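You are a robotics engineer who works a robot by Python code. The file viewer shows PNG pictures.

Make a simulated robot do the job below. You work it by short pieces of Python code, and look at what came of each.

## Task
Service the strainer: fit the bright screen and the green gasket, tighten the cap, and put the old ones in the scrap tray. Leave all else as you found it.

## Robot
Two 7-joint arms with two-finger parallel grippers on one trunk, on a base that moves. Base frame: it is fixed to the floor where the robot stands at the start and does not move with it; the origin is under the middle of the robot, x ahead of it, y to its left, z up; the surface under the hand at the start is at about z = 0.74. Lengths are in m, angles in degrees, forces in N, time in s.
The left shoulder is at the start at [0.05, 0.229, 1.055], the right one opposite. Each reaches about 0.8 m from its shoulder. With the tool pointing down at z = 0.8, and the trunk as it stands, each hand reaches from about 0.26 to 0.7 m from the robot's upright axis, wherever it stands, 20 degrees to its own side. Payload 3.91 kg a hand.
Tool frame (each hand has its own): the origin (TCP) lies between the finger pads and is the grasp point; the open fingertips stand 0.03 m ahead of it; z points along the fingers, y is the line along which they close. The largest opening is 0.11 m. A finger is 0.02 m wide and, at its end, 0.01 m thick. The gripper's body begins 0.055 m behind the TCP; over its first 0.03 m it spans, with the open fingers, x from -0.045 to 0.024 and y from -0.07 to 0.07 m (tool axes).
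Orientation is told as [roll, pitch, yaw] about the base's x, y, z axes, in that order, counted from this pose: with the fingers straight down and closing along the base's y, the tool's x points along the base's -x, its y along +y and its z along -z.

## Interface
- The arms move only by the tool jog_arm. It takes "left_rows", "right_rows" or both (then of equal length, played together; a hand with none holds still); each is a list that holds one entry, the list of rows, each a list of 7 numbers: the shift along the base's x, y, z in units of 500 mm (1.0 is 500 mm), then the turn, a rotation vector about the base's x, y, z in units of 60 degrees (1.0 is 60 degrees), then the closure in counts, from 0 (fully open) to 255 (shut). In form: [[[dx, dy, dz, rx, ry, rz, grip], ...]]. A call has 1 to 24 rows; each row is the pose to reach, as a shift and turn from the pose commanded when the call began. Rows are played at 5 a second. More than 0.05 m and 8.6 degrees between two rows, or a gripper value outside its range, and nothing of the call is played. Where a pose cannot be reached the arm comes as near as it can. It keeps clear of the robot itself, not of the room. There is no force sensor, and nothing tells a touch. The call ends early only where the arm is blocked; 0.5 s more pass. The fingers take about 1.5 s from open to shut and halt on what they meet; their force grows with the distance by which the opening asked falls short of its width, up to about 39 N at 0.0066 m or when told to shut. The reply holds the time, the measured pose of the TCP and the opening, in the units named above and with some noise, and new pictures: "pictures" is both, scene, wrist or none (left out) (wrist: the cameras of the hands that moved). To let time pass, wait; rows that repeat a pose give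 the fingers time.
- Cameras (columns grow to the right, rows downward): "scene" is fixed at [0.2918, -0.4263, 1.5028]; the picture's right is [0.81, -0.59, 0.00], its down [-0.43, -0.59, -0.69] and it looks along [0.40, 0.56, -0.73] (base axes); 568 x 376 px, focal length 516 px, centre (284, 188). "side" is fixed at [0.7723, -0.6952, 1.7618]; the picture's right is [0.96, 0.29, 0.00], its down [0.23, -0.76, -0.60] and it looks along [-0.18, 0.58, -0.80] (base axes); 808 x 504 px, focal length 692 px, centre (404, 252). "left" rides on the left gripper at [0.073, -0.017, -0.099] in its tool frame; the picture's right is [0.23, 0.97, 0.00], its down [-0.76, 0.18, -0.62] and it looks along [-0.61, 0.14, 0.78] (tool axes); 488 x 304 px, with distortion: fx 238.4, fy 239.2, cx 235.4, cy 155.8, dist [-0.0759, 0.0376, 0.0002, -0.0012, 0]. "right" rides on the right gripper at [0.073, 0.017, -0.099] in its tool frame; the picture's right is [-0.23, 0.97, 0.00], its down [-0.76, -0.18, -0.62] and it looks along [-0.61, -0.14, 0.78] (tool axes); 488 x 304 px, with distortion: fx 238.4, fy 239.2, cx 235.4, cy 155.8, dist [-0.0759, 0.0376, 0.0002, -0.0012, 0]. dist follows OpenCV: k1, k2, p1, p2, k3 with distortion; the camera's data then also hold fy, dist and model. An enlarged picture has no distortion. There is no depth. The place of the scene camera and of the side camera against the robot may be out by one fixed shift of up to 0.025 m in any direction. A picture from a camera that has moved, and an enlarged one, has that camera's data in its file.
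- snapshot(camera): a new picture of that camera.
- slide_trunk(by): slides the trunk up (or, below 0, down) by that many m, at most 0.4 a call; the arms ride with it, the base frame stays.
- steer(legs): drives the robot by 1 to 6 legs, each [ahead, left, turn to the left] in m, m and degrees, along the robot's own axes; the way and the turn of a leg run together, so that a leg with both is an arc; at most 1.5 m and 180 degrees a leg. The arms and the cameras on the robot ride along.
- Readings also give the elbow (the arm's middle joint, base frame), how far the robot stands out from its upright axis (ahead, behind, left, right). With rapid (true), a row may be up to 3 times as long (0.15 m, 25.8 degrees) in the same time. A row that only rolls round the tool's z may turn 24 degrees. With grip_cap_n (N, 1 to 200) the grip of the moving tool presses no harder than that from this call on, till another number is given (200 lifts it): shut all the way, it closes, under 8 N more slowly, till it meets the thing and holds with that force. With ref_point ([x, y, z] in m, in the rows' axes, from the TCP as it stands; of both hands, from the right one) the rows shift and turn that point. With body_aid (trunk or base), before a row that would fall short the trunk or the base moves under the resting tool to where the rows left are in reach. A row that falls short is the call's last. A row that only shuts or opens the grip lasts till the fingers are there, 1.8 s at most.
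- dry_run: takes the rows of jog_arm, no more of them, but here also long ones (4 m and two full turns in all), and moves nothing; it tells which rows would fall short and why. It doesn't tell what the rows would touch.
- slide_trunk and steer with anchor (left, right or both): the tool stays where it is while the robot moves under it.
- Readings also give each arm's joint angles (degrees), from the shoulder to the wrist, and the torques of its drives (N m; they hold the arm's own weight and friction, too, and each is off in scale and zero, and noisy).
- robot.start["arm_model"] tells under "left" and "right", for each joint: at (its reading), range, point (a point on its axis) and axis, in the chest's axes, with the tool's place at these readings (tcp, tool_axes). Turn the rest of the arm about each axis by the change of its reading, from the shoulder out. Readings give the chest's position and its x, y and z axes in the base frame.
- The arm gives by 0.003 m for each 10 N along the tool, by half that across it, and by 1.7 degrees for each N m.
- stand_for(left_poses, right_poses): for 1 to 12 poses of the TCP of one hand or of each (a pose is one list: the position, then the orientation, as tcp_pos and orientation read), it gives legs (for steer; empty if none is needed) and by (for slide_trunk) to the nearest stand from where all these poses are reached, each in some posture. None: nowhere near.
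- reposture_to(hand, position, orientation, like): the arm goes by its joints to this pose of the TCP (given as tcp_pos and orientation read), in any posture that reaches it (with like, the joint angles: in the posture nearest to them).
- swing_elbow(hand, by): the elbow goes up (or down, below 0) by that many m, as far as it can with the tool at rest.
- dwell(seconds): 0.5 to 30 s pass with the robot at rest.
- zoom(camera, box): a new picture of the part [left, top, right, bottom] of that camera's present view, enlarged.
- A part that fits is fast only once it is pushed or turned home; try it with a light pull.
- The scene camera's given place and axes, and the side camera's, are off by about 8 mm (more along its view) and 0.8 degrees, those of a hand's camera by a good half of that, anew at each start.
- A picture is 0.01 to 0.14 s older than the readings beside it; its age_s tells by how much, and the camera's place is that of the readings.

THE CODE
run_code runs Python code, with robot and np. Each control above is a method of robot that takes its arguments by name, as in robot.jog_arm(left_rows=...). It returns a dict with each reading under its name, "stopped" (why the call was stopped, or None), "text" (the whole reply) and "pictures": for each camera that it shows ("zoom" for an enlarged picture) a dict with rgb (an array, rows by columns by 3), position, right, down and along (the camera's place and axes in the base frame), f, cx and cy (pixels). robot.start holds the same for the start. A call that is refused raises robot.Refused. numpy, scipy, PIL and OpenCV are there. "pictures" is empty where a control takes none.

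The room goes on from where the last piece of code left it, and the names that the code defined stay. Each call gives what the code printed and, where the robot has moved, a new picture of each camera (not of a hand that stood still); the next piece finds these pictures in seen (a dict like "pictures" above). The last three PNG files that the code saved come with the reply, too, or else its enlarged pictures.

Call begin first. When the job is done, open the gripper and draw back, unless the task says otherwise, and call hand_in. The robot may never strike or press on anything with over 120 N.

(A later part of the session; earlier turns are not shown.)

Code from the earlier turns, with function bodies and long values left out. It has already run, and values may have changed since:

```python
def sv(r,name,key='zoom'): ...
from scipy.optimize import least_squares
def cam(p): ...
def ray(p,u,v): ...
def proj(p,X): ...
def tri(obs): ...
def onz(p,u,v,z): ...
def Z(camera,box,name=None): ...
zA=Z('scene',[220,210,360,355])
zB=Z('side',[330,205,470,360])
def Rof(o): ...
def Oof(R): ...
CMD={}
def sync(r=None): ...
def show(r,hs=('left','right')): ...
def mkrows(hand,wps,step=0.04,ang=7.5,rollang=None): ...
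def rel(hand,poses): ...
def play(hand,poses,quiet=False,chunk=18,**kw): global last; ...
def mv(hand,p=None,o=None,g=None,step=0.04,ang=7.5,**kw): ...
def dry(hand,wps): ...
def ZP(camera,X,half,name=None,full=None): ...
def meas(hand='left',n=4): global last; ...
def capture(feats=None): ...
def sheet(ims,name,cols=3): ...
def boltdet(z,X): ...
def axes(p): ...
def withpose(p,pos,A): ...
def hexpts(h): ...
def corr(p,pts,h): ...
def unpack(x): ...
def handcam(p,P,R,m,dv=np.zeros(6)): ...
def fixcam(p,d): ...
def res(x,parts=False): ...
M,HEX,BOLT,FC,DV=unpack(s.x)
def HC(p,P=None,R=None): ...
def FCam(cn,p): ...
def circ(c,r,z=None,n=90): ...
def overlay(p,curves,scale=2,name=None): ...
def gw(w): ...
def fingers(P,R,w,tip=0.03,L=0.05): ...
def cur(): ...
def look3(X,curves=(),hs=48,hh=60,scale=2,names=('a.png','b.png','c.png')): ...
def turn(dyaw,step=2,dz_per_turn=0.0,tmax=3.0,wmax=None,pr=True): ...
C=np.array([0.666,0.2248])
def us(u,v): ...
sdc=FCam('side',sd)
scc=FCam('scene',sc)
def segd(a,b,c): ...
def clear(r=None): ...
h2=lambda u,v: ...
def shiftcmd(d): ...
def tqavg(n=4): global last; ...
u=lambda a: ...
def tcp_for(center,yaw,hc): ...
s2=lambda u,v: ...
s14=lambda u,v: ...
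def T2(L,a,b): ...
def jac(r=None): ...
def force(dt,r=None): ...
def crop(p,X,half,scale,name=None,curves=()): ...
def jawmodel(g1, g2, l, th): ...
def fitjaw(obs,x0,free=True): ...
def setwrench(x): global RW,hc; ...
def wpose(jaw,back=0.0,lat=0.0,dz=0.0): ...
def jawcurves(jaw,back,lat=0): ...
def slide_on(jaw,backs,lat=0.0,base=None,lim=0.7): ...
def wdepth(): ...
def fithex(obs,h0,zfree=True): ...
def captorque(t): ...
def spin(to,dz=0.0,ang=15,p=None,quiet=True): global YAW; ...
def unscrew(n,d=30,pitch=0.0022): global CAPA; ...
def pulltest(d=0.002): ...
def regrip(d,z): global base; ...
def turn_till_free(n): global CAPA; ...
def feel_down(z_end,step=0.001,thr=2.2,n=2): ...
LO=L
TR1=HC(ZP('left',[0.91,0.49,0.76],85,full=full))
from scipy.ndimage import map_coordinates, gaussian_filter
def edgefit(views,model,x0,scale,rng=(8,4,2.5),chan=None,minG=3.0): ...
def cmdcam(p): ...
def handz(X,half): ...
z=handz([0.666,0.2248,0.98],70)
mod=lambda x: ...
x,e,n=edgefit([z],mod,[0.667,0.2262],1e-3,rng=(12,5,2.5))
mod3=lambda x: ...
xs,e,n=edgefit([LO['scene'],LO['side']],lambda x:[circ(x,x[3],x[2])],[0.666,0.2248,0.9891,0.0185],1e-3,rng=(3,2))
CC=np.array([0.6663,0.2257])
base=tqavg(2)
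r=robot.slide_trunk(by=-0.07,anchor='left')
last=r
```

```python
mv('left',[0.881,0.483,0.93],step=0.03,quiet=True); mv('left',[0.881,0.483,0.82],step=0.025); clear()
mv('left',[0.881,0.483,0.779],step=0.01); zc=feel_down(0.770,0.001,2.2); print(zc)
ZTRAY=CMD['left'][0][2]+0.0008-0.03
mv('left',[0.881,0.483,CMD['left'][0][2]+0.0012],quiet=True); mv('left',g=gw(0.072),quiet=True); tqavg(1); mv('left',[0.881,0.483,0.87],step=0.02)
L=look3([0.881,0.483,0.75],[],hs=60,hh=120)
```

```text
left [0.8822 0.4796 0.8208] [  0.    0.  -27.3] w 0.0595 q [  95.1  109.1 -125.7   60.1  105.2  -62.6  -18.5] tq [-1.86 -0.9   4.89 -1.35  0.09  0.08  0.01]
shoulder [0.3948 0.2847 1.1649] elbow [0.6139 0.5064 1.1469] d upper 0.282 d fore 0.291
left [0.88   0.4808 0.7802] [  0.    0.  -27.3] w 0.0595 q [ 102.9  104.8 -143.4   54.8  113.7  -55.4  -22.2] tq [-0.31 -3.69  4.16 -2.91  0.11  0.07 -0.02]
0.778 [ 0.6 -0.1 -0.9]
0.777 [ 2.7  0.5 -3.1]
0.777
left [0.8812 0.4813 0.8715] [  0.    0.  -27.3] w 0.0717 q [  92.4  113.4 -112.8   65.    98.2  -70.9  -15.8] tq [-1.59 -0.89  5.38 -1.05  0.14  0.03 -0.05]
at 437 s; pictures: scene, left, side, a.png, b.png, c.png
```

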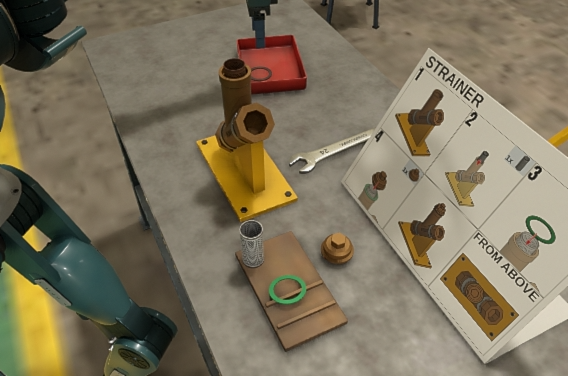

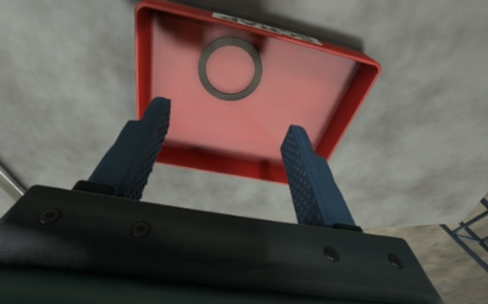

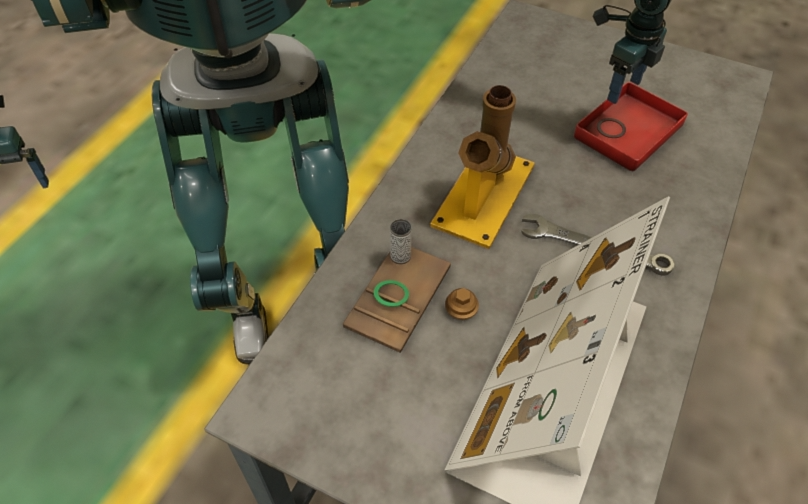

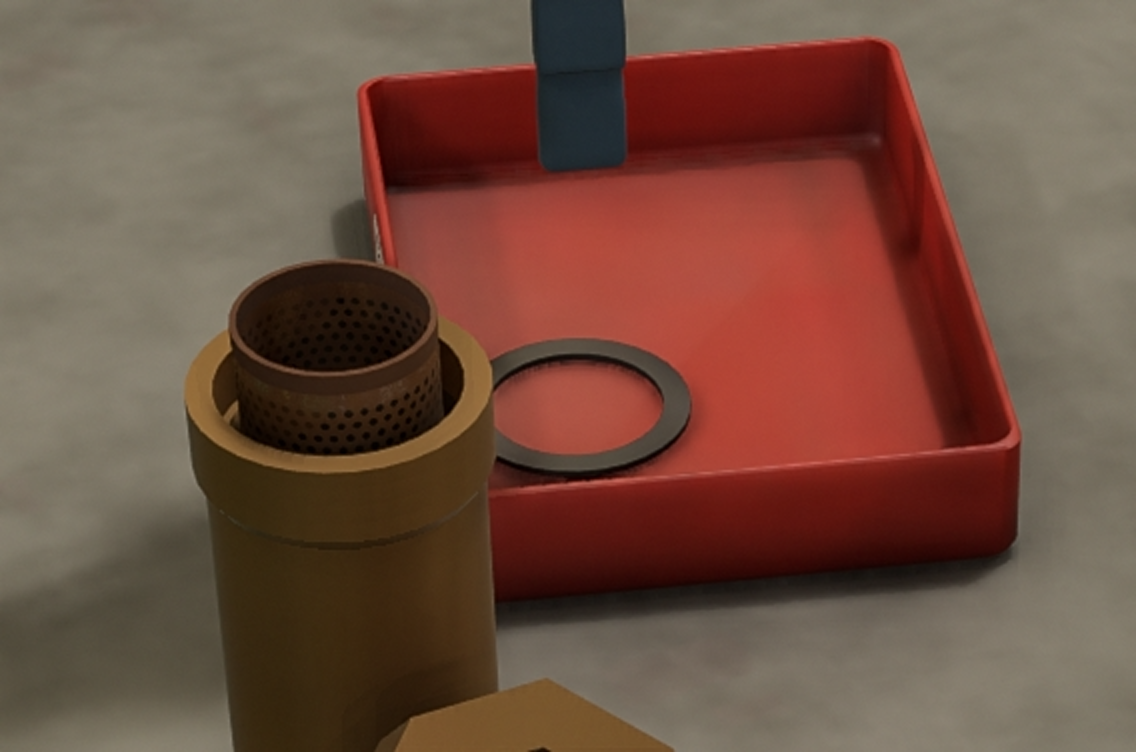

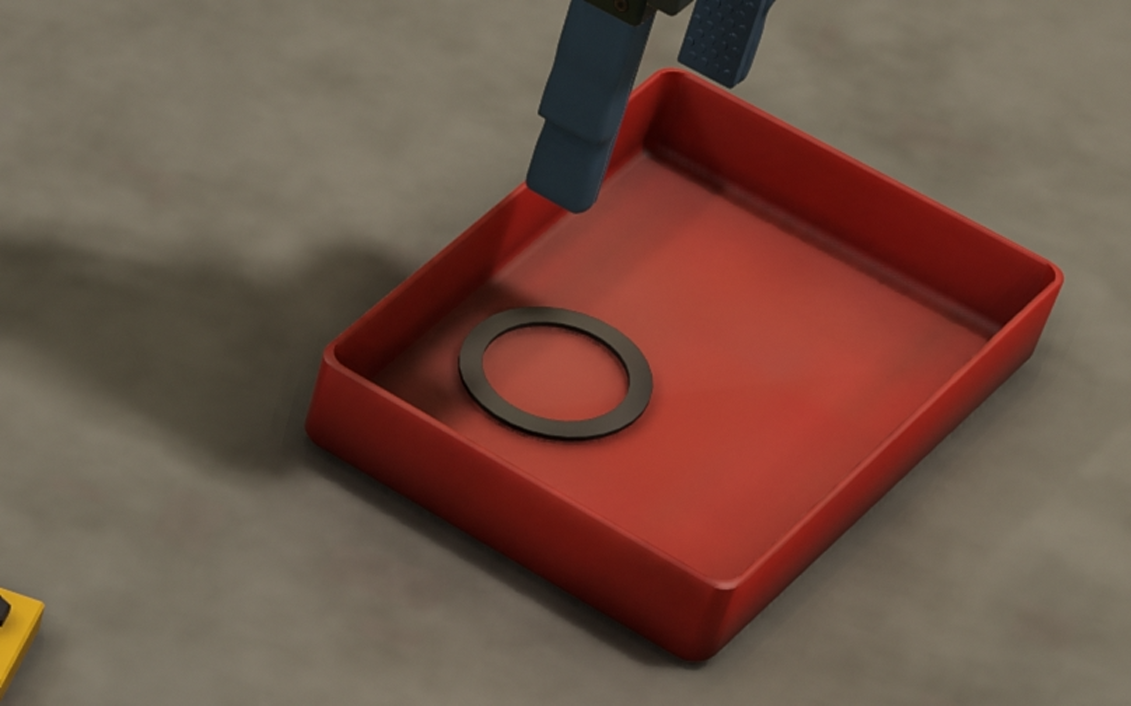

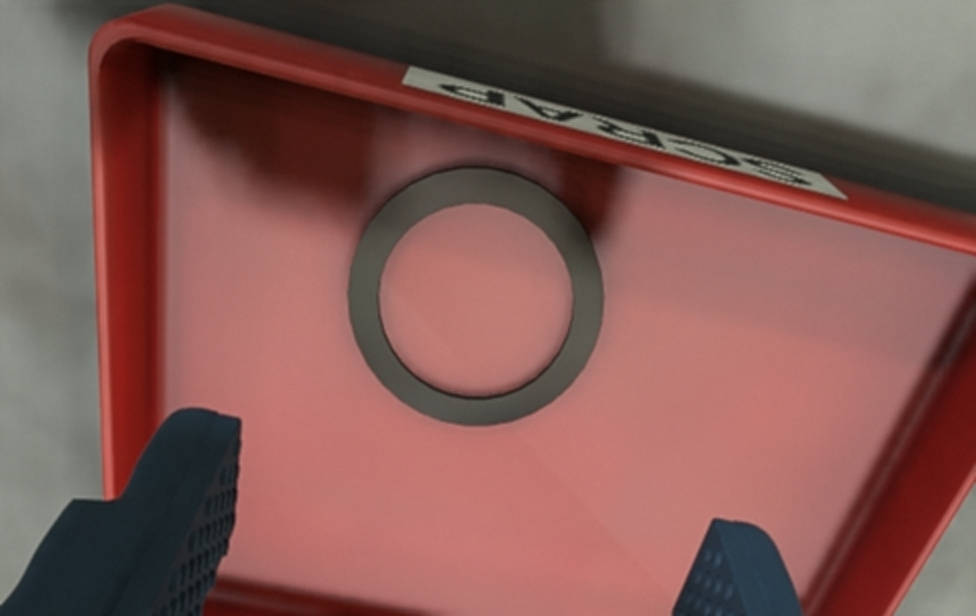

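```python
mv('left',[0.85,0.42,1.0],quiet=True); mv('left',[0.78,0.33,1.06],quiet=True)
def trunk_top(margin=0.015):
    global last
    up=last['trunk travel left (down, up)'][1]; r=robot.slide_trunk(by=up-margin,anchor='left'); last=r; print(r['trunk travel left (down, up)'],r['stopped'])
trunk_top()
mv('left',[*CC,1.06],g=gw(0.052),quiet=True); mv('left',[*CC,1.03],step=0.015); tqavg(1); clear()
z=handz([0.666,0.2248,0.98],70)
modS=lambda x:[circ(x,0.0280,0.9750),circ(x,0.0185,0.9891),circ(x,0.0173,0.9891)]
x,e,n=edgefit([z],modS,CC,1e-3,rng=(10,4,2)); print(x,e,n); overlay(z,modS(x)+[circ(x,0.0228,0.975)],2,'a.png');
```

```text
[-0.488, 0.015] None
left [0.6673 0.2229 1.0328] [  0.    0.1 -27.2] w 0.0537 q [ 80.3 111.7 -93.3 132.   84.5 -78.5  54.7] tq [1.83 1.05 5.16 0.72 0.02 0.09 0.  ]
shoulder [0.3937 0.2838 1.2696] elbow [0.6044 0.5115 1.2854] d upper 0.366 d fore 0.223
[0.6649 0.2271] 0.8622873221726624 104
at 445 s; pictures: scene, right, left, side, a.png
```

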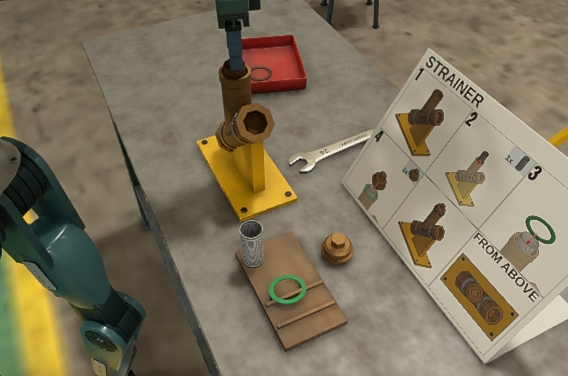

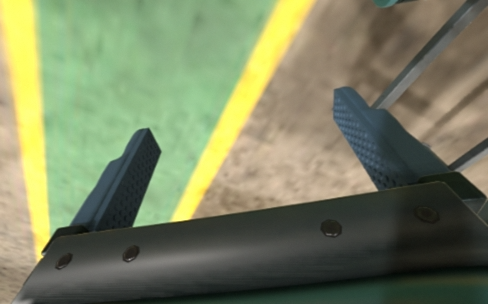

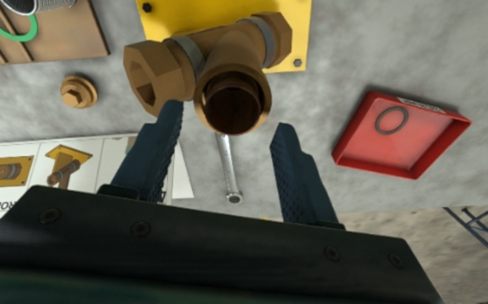

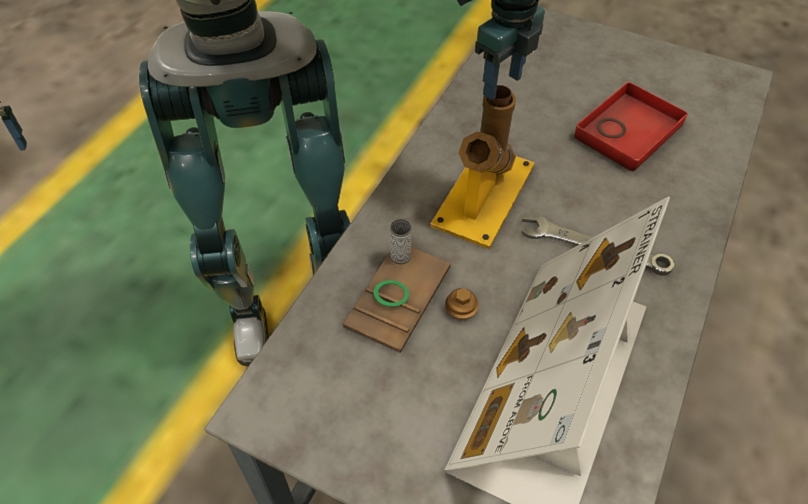

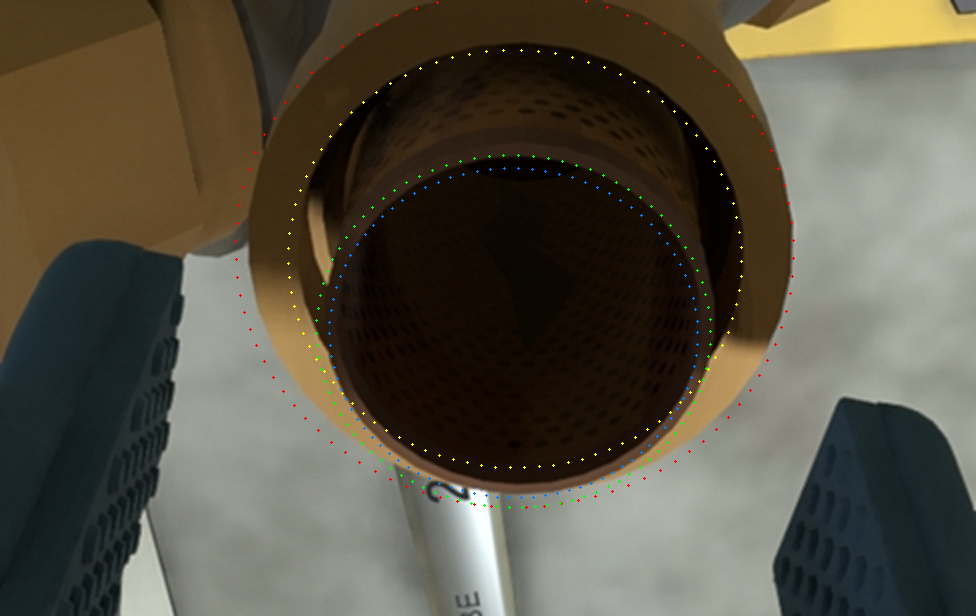

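```python
zs=FCam('scene',ZP('scene',[0.666,0.2248,0.98],48,full=scc)); zd=FCam('side',ZP('side',[0.666,0.2248,0.98],68,full=sdc))
xr,e,n=edgefit([L['scene']],lambda x:[circ(C,x[0],x[2]),circ(C,x[1],x[2])],[0.0275,0.0224,0.975],1e-3,rng=(3,2)); print('rim',xr,e,n)
modS=lambda x:[circ(x,xr[0],xr[2]+x[2]),circ(x,xr[1],xr[2]+x[2]),circ(x,0.0185,0.9891+x[2]),circ(x,0.0173,0.9891+x[2])]
x,e,n=edgefit([z],modS,[0.6652,0.2282,-0.002],1e-3,rng=(4,3,2),minG=2); print(x,e,n); overlay(z,modS(x),2,'a.png')
P,R=CMD['left']; d=np.array([0.666-x[0],0.2248-x[1],-x[2]]); print(d)
overlay(zs,fingers(P+d,R,last['left_width']),2,'b.png'); overlay(zd,fingers(P+d,R,last['left_width']),1.4,'c.png');
```

```text
rim [0.0278 0.0227 0.9751] 0.3226725252809024 156
[ 0.6651  0.2276 -0.0025] 0.2546996220339795 315
[ 0.0009 -0.0028  0.0025]
at 445 s; pictures: a.png, b.png, c.png
```

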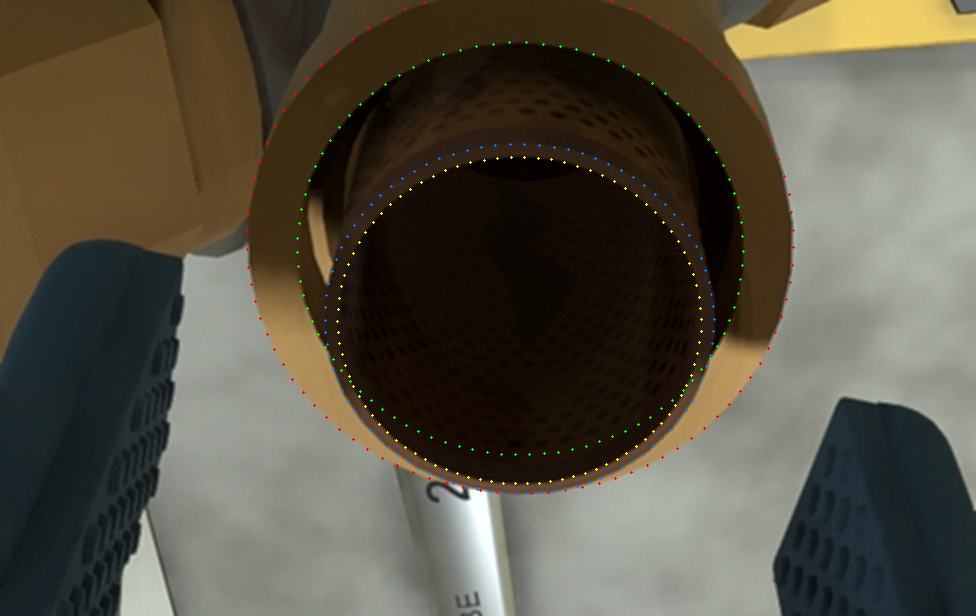

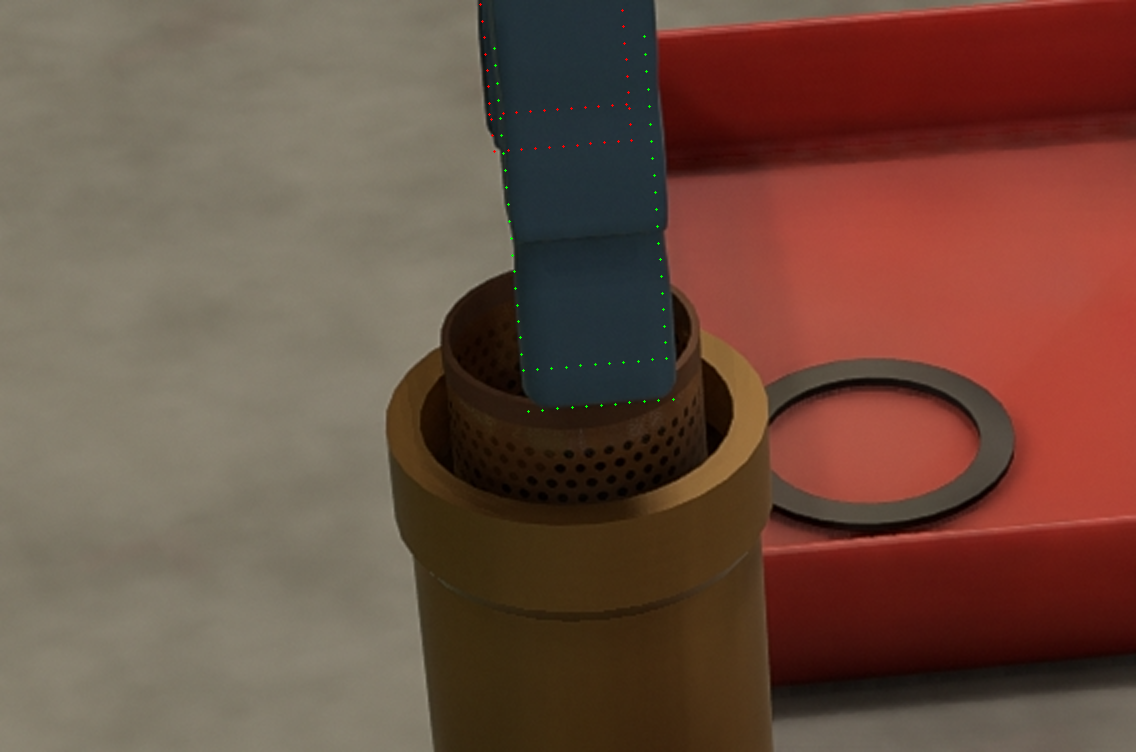

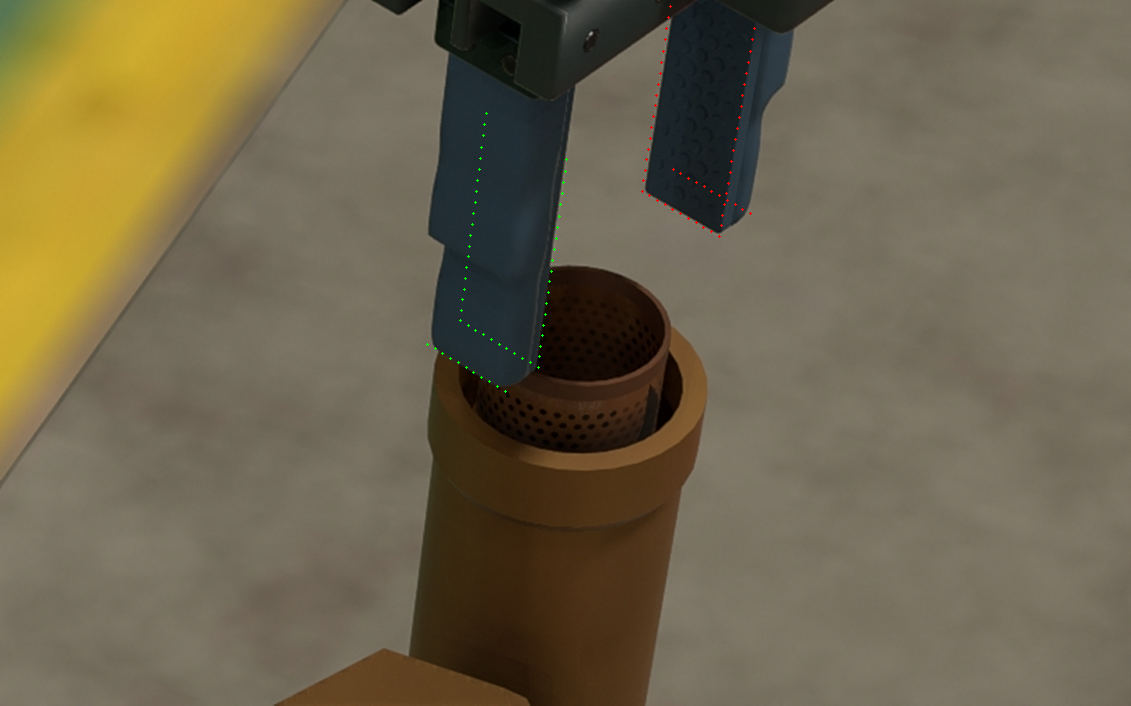

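```python
shiftcmd(d); RIM=xr.copy()
mv('left',[*C,1.02],quiet=True); mv('left',[*C,1.0068],step=0.006); base=tqavg(3)
mv('left',g=255,grip_cap_n=16); t=tqavg(2); show(last,['left']); print(force(t-base).round(1))
for dz in(0.0015,0.003,0.006,0.012):
    mv('left',[*C,1.0068+dz],quiet=True); f=force(tqavg(2)-base); print(dz,f.round(1)[:3],last['left_tcp_pos'])
    if f[2]>9: break
L=look3([0.666,0.2248,0.99],[],hh=80)
```

```text
left [0.6655 0.2248 1.007 ] [  0.1   0.2 -27.3] w 0.0537 q [ 77.8 110.5 -97.2 131.2  80.9 -73.3  55.5] tq [ 1.51  2.43  5.51  1.68  0.09 -0.14  0.  ]
left [0.6655 0.2249 1.0071] [  0.1   0.2 -27.3] w 0.0365 q [ 77.8 110.5 -97.2 131.2  80.9 -73.4  55.5] tq [ 1.56  1.83  5.37  1.94  0.09 -0.01  0.02]
left [0.6655 0.2249 1.0071] [  0.1   0.2 -27.3] w 0.0365 q [ 77.8 110.5 -97.2 131.2  80.9 -73.4  55.5] tq [1.56 1.6  5.18 1.47 0.1  0.01 0.02]
[ 0.3 -0.7 -0.3  0.1  0.1  0. ]
0.0015 [0.3 0.9 0.6] [0.6665, 0.2239, 1.008]
0.003 [ 0.7 -0.4  0.4] [0.6655, 0.2231, 1.0085]
0.006 [ 0.9 -0.4  0.1] [0.6665, 0.2248, 1.0127]
0.012 [ 0.2 -0.8 -0. ] [0.6667, 0.2252, 1.0184]
at 457 s; pictures: scene, left, side, a.png, b.png, c.png
```

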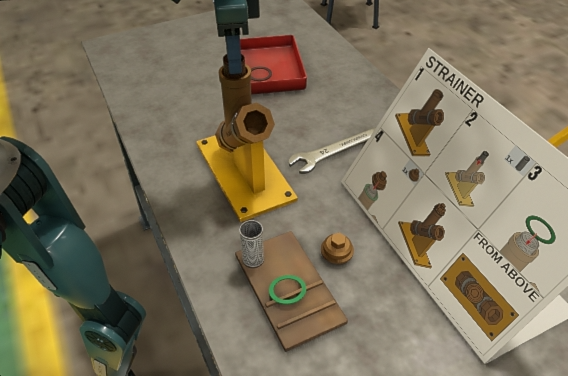

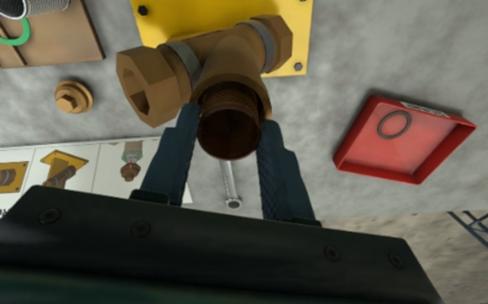

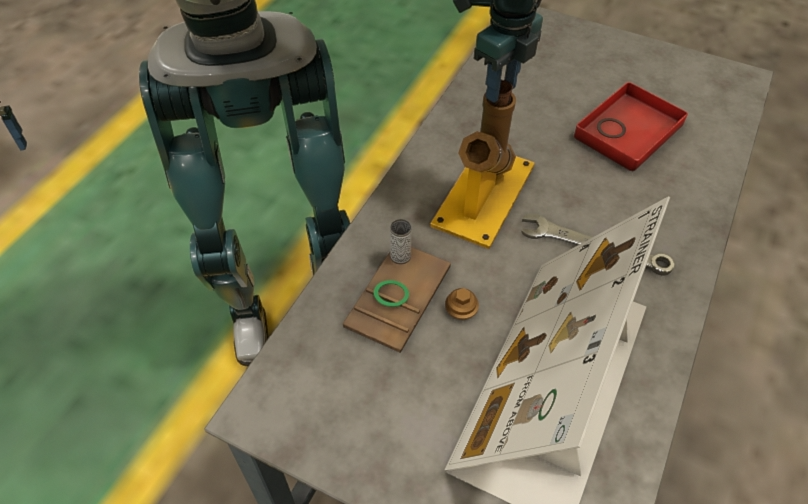

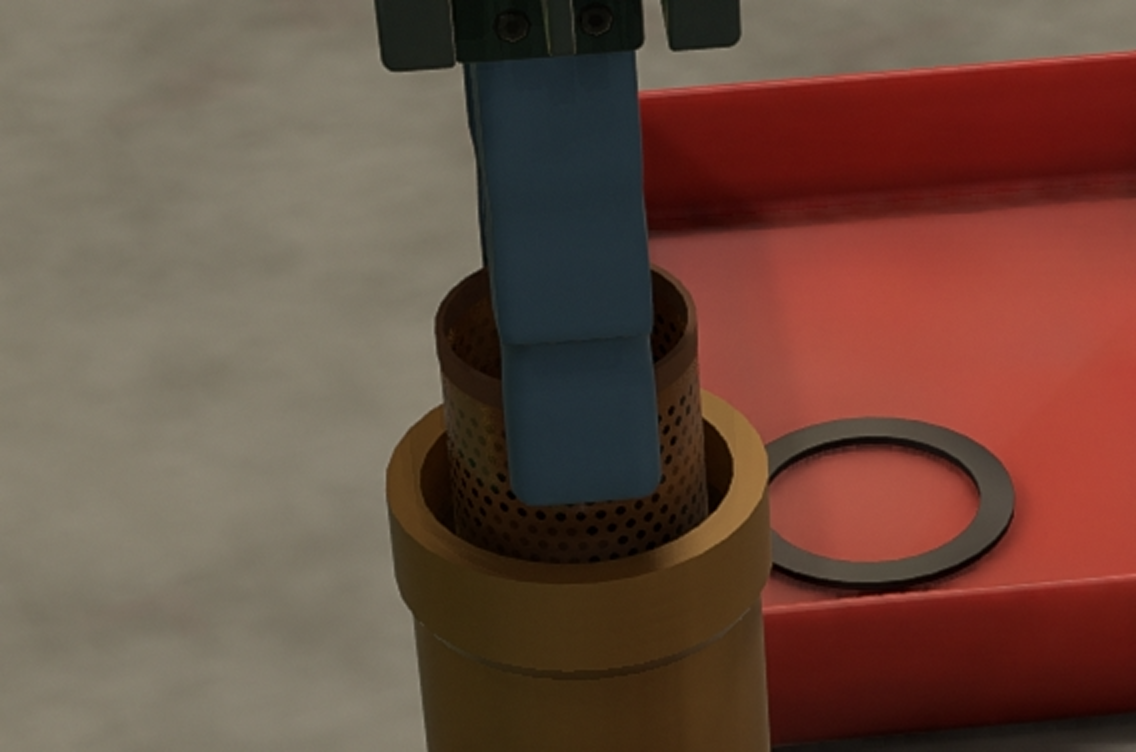

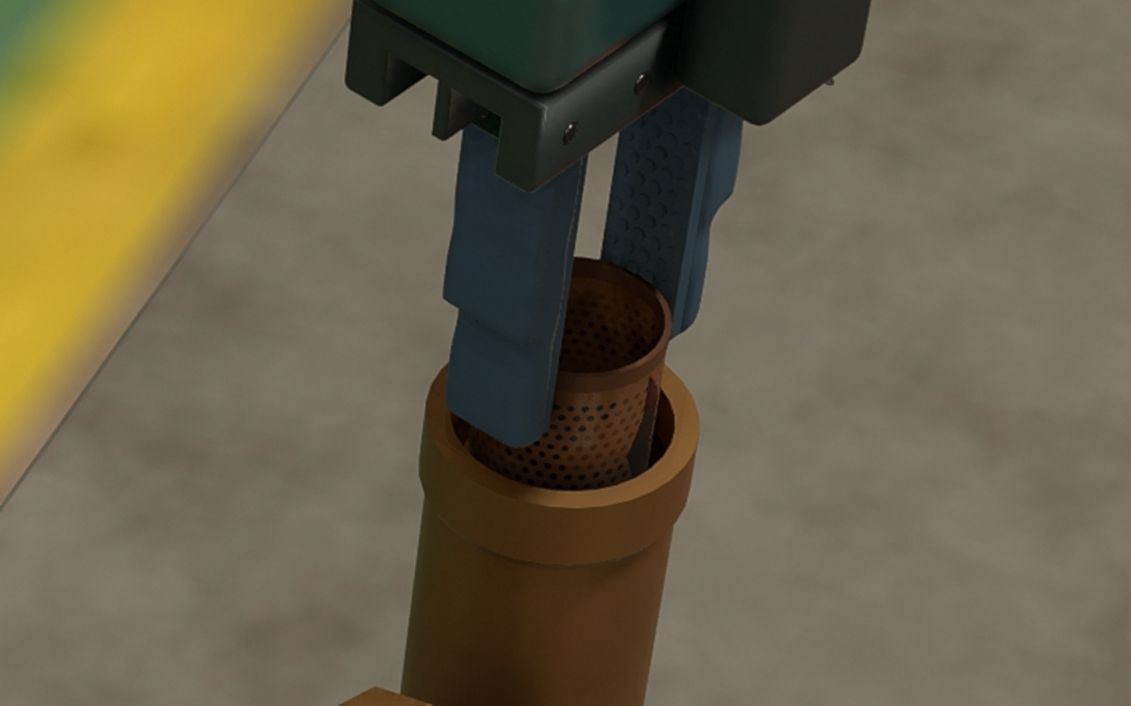

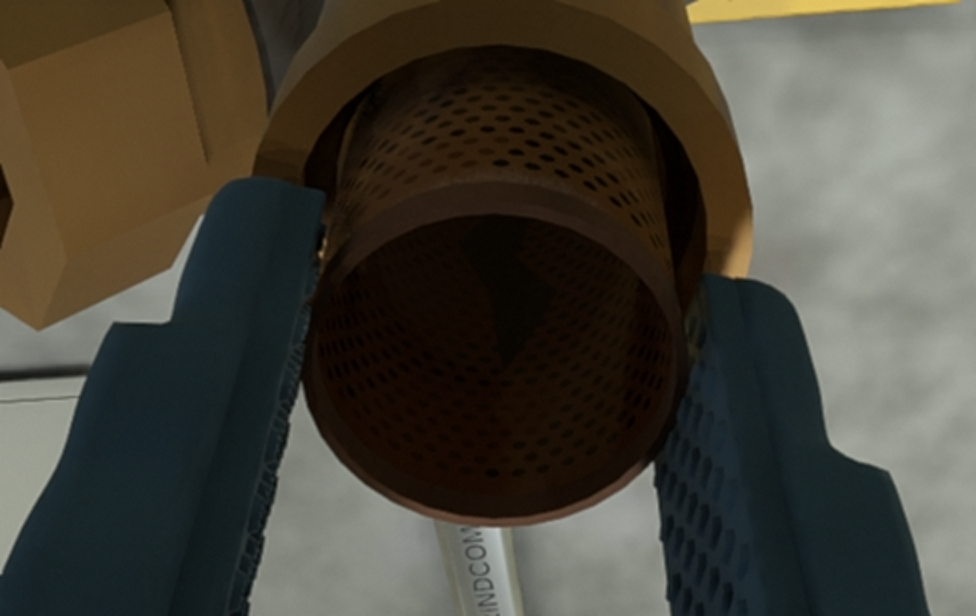

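```python
mv('left',[*C,1.05],step=0.006,quiet=True); print(force(tqavg(1)-base).round(1)); mv('left',[*C,1.115],step=0.007)
P,R=CMD['left']
L=look3([0.666,0.2248,1.02],[circ(P,0.0185,P[2]-0.0177),circ(P,0.0185,P[2]-0.0177-0.08)],hs=60,hh=80)
```

```text
[ 2.4 -2.1 -1.8  0.4  0.5 -0. ]
left [0.6661 0.2243 1.1143] [  0.1   0.2 -27.3] w 0.0365 q [ 83.8 113.1 -77.1 132.4  96.8 -93.7  53.6] tq [ 1.61  0.42  5.49 -0.91  0.11 -0.09  0.03]
at 462 s; pictures: scene, left, side, a.png, b.png, c.png
```

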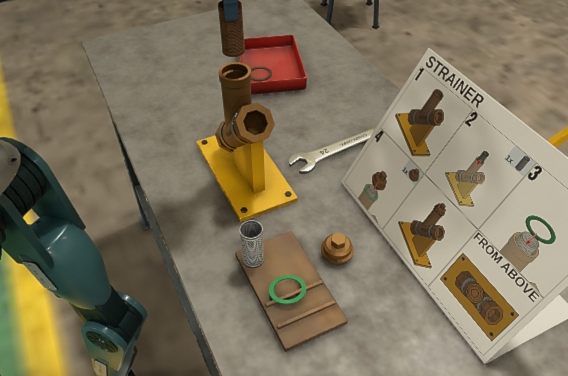

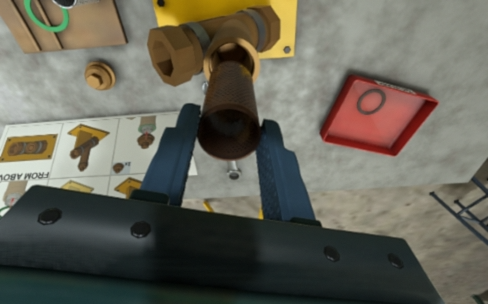

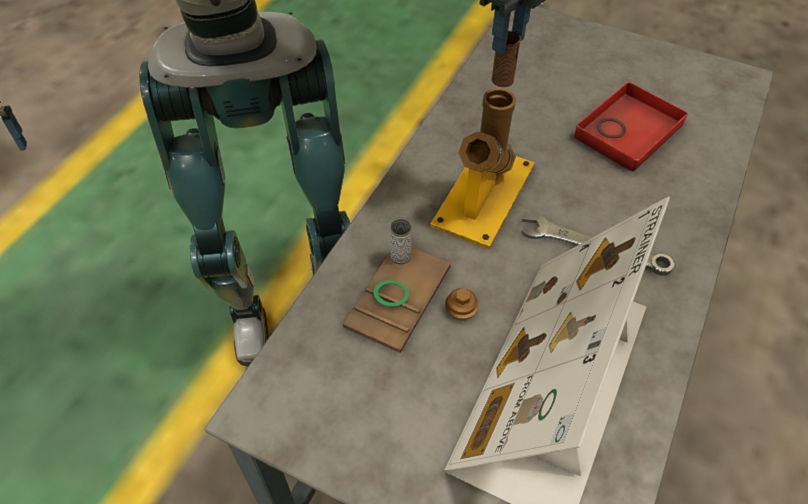

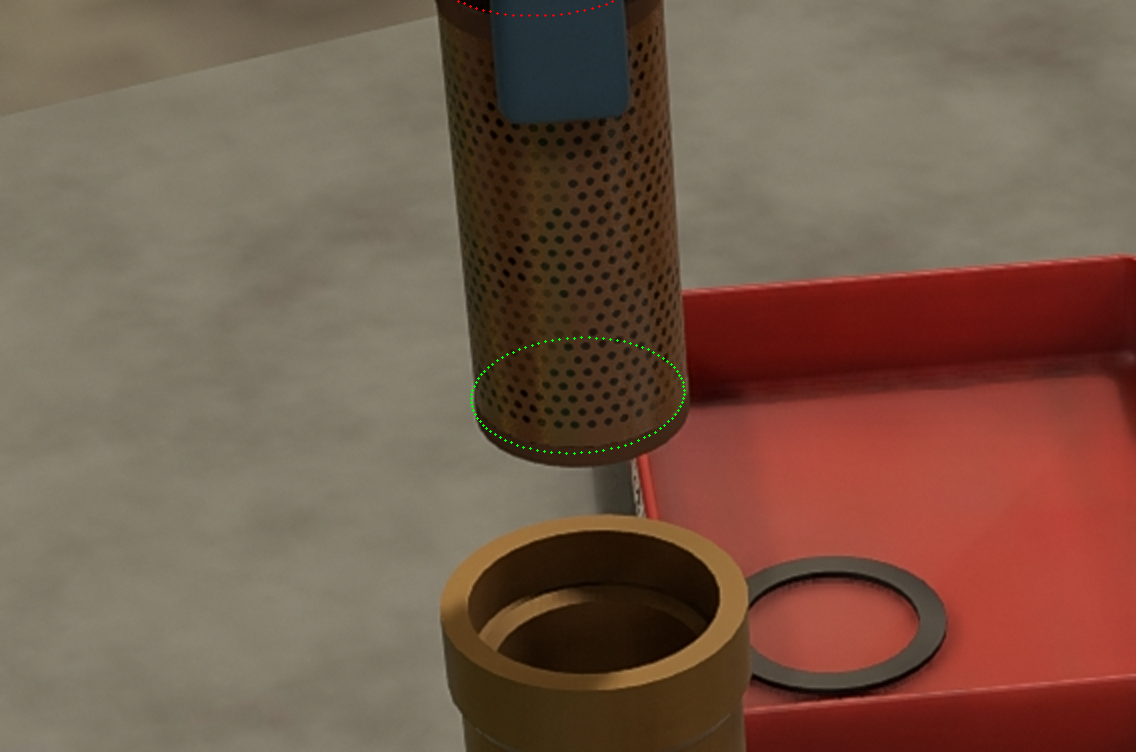

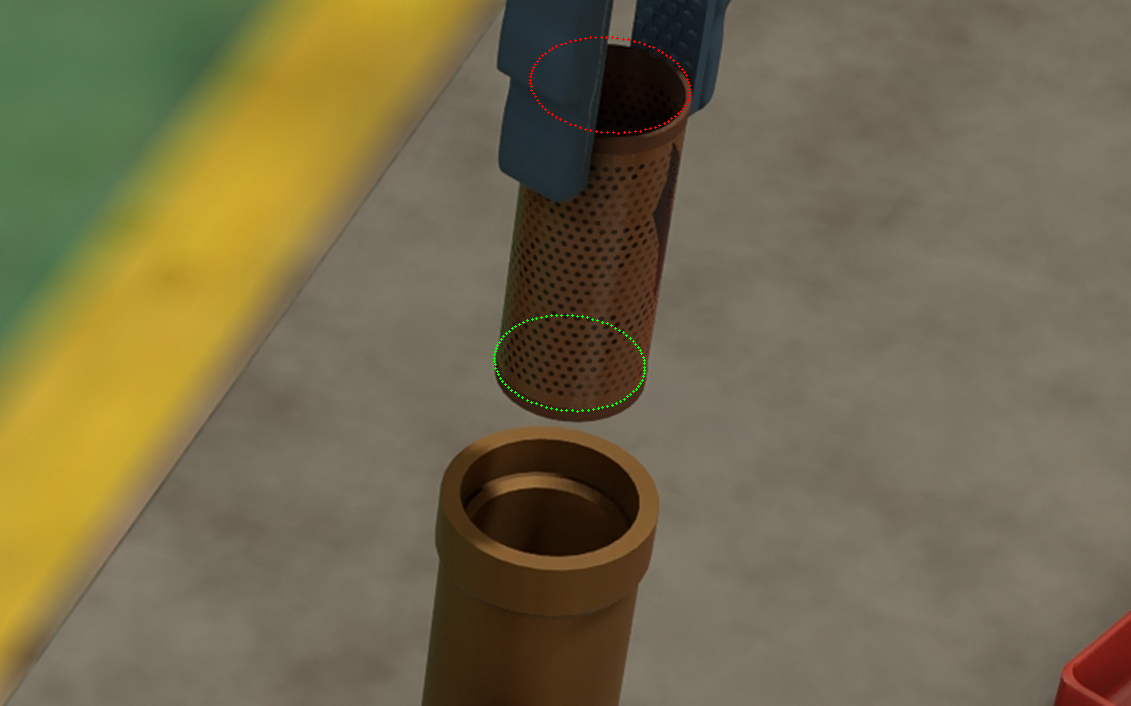

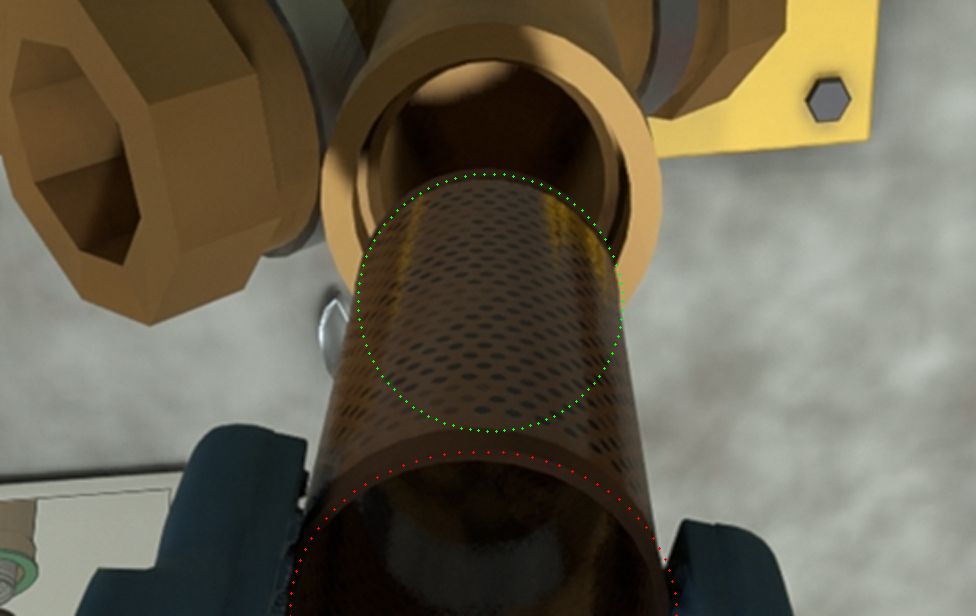

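```python
r=dry('left',[([0.80,0.34,1.10],None),([0.908,0.421,0.98],None),([0.908,0.421,0.84],None)])
mv('left',[0.80,0.34,1.11],step=0.03,quiet=True); mv('left',[0.908,0.421,0.98],step=0.03); mv('left',[0.908,0.421,0.89],step=0.025); mv('left',[0.908,0.421,0.852],step=0.012); clear()
P,R=CMD['left']; L=look3([0.908,0.421,0.77],[circ(P,0.0185,P[2]-0.1),circ(P,0.0185,0.743)],hs=60,hh=100)
```

```text
every row is in reach
left [0.9084 0.4227 0.9804] [  0.1   0.1 -27.3] w 0.0365 q [  80.5  105.  -104.2   63.2  103.3  -70.5  -10.6] tq [ 0.68  2.38  6.2  -1.74  0.03 -0.07 -0.06]
left [0.9067 0.4216 0.8891] [  0.1   0.1 -27.3] w 0.0365 q [  76.9   94.  -126.2   53.8  125.1  -53.1  -18.7] tq [ 3.2   3.63  3.92 -3.48  0.01 -0.14  0.04]
left [0.9082 0.4206 0.8504] [  0.1   0.2 -27.3] w 0.0365 q [  67.9   85.5 -133.7   46.6  145.7  -47.2  -27.9] tq [ 4.06  5.69  2.59 -4.7   0.01 -0.03  0.02]
shoulder [0.3945 0.2851 1.2607] elbow [0.6784 0.4065 1.233 ] d upper 0.289 d fore 0.265
at 468 s; pictures: scene, left, side, a.png, b.png, c.png
```

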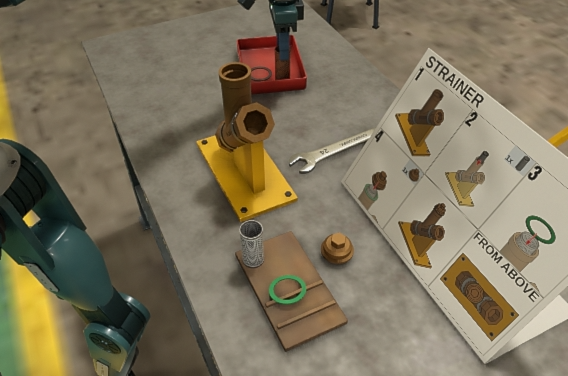

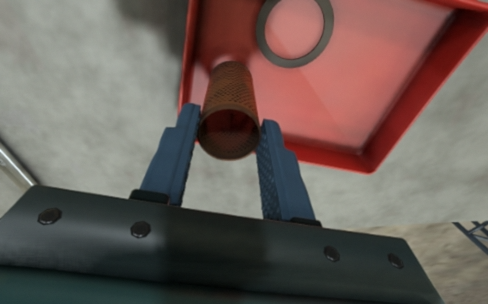

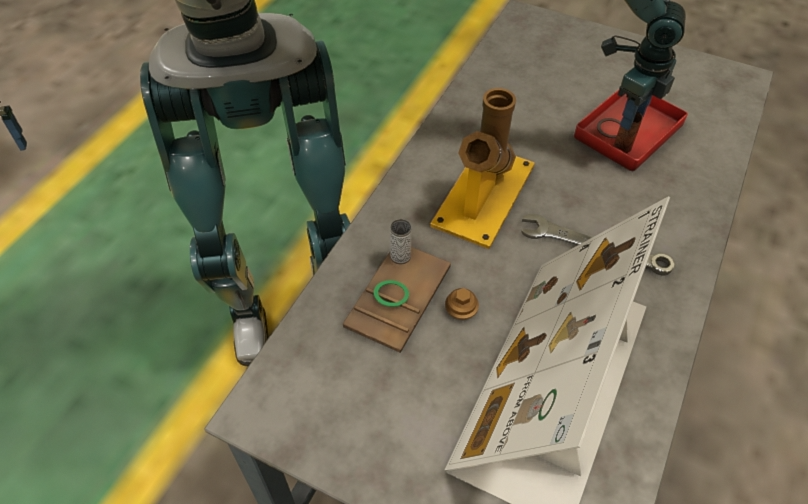

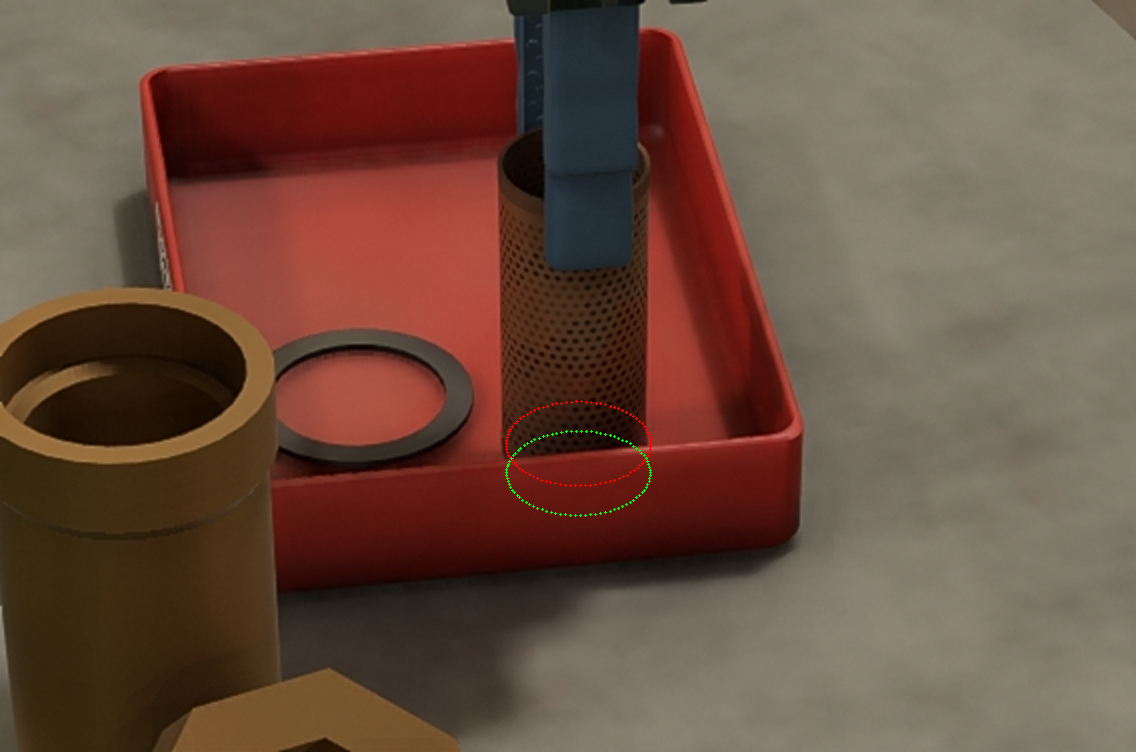

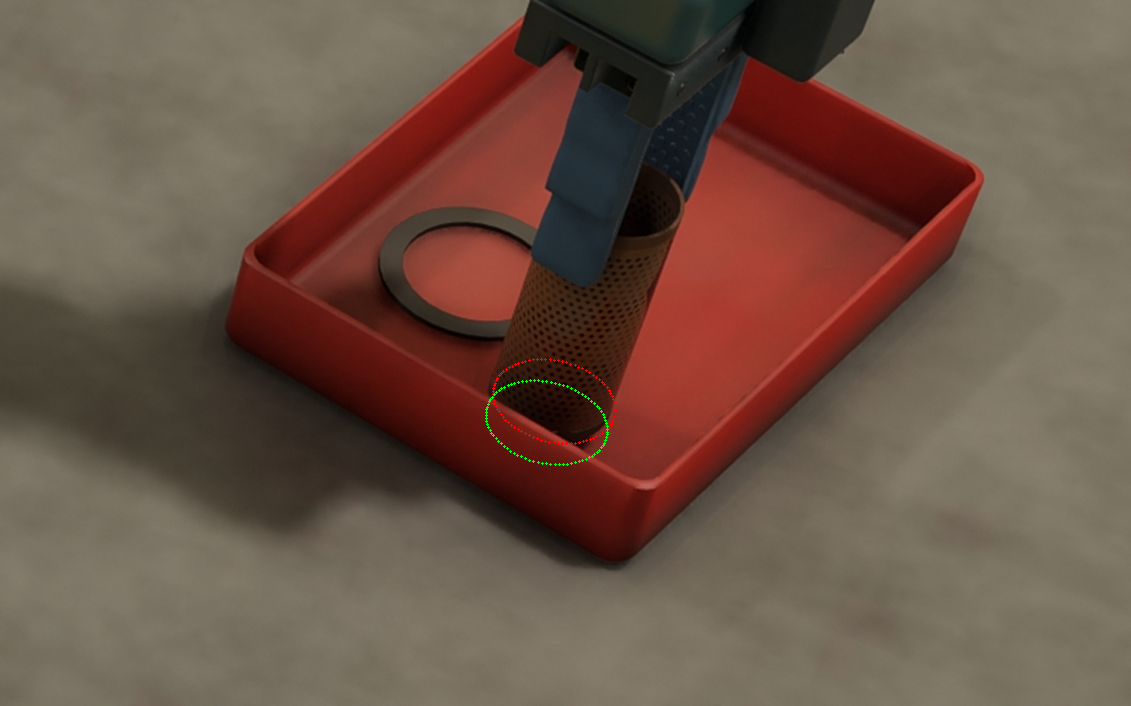

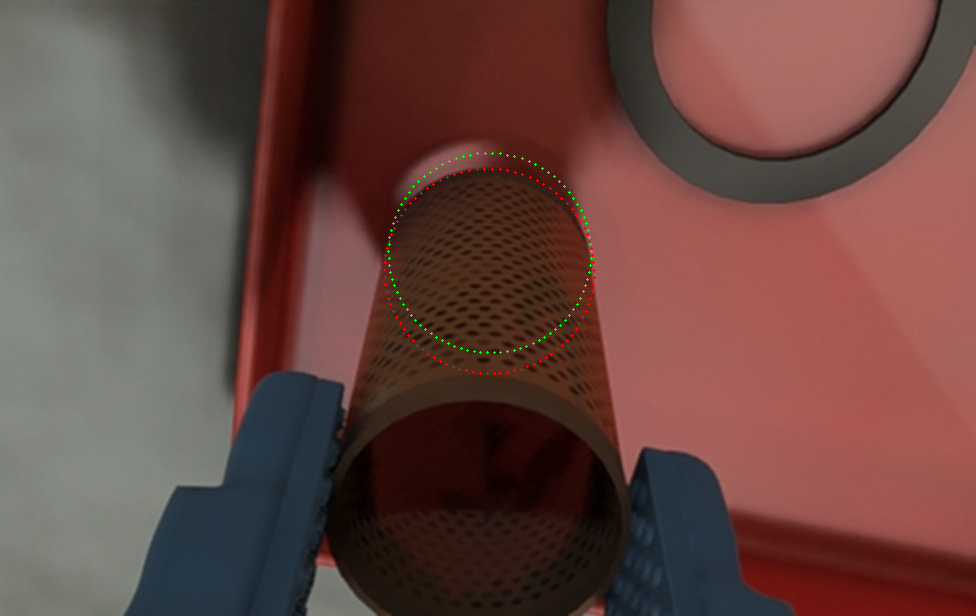

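```python
mv('left',[0.908,0.421,0.847],quiet=True); zc=feel_down(0.840,0.001,3.5); print(zc); show(last,['left'])
```

```text
0.846 [ 0.8  0.7 -1.3]
0.845 [-0.9 -0.2  0.8]
0.844 [-1.9  0.3 -2.4]
0.843 [ 0.8  2.1 -4.4]
0.843
left [0.9092 0.4215 0.8439] [  0.    0.2 -27.3] w 0.0365 q [  64.2   83.5 -133.7   44.3  151.1  -46.7  -30.6] tq [ 3.1   6.17  1.59 -4.6  -0.01  0.09 -0.03]
at 476 s; pictures: scene, left, side
```

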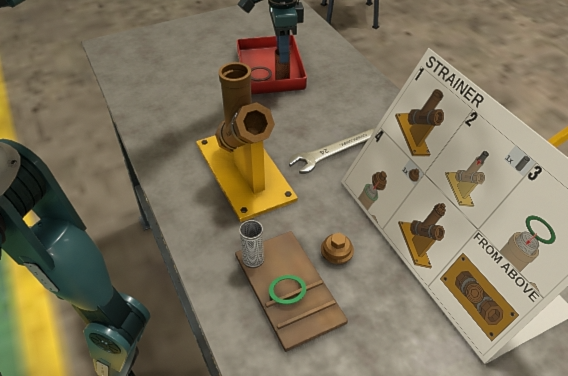

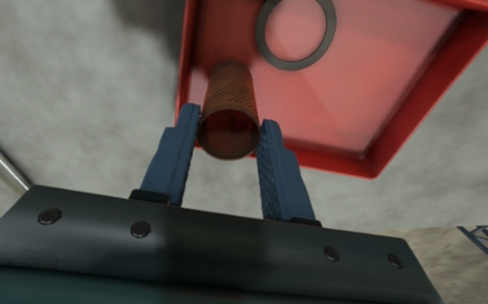

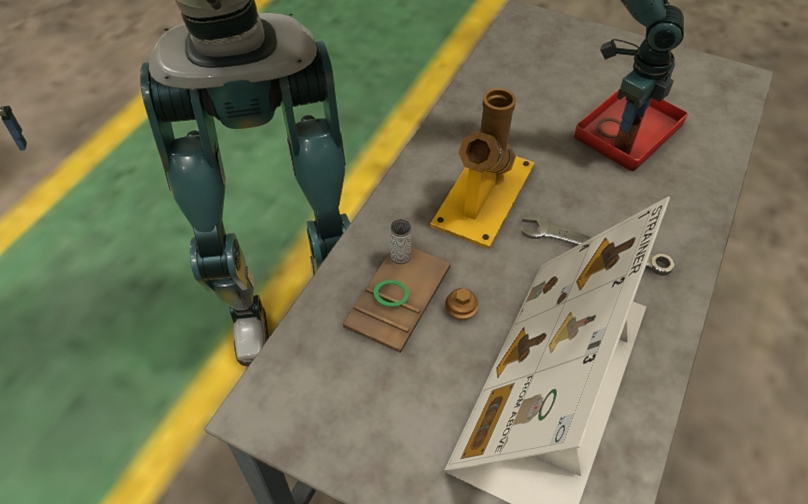

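```python
mv('left',[0.908,0.421,0.8436],quiet=True); mv('left',g=gw(0.055),quiet=True); tqavg(1); mv('left',[0.908,0.421,0.90],step=0.012,quiet=True); mv('left',[0.86,0.39,1.02],quiet=True)
zt=FCam('side',ZP('side',[0.90,0.46,0.77],75,full=sdc)); overlay(zt,[],1.4,'a.png')
mv('left',[0.715,0.20,1.13]); tqavg(1)
zb=handz([0.666,0.2248,0.975],45); overlay(zb,[circ(C,RIM[0],0.975),circ(C,0.019,0.962)],2,'b.png')
Ns=FCam('scene',ZP('scene',[0.555,0.012,0.795],48,full=scc)); Nd=FCam('side',ZP('side',[0.555,0.012,0.795],68,full=sdc))
zA2=FCam('scene',zA); zB2=FCam('side',zB); top,e=tri([(zA2,183,51),(zB2,406,73)]); print(top,e)
modN=lambda x:[circ(x,0.0185,x[2]),circ(x,0.0173,x[2])]
NS,e,n=edgefit([Ns,Nd],modN,top,1e-3,rng=(4,2,1.5)); print(NS,e,n)
sheet([overlay(p,modN(NS)+[circ(NS,0.0185,NS[2]-0.082)],s) for p,s in((Ns,1.4),(Nd,1))],'c.png',2)
```

```text
left [0.7124 0.2012 1.1317] [  0.    0.1 -27.3] w 0.0548 q [ 73.5 106.1 -64.5 120.8  98.8 -96.   50. ] tq [ 3.79  2.54  6.3  -0.94  0.11 -0.04 -0.02]
[0.5553 0.0176 0.8335] [0.0001, 0.0001]
[0.5553 0.0176 0.8347] 0.4642618605426909 359
at 482 s; pictures: scene, left, side, a.png, b.png, c.png
```

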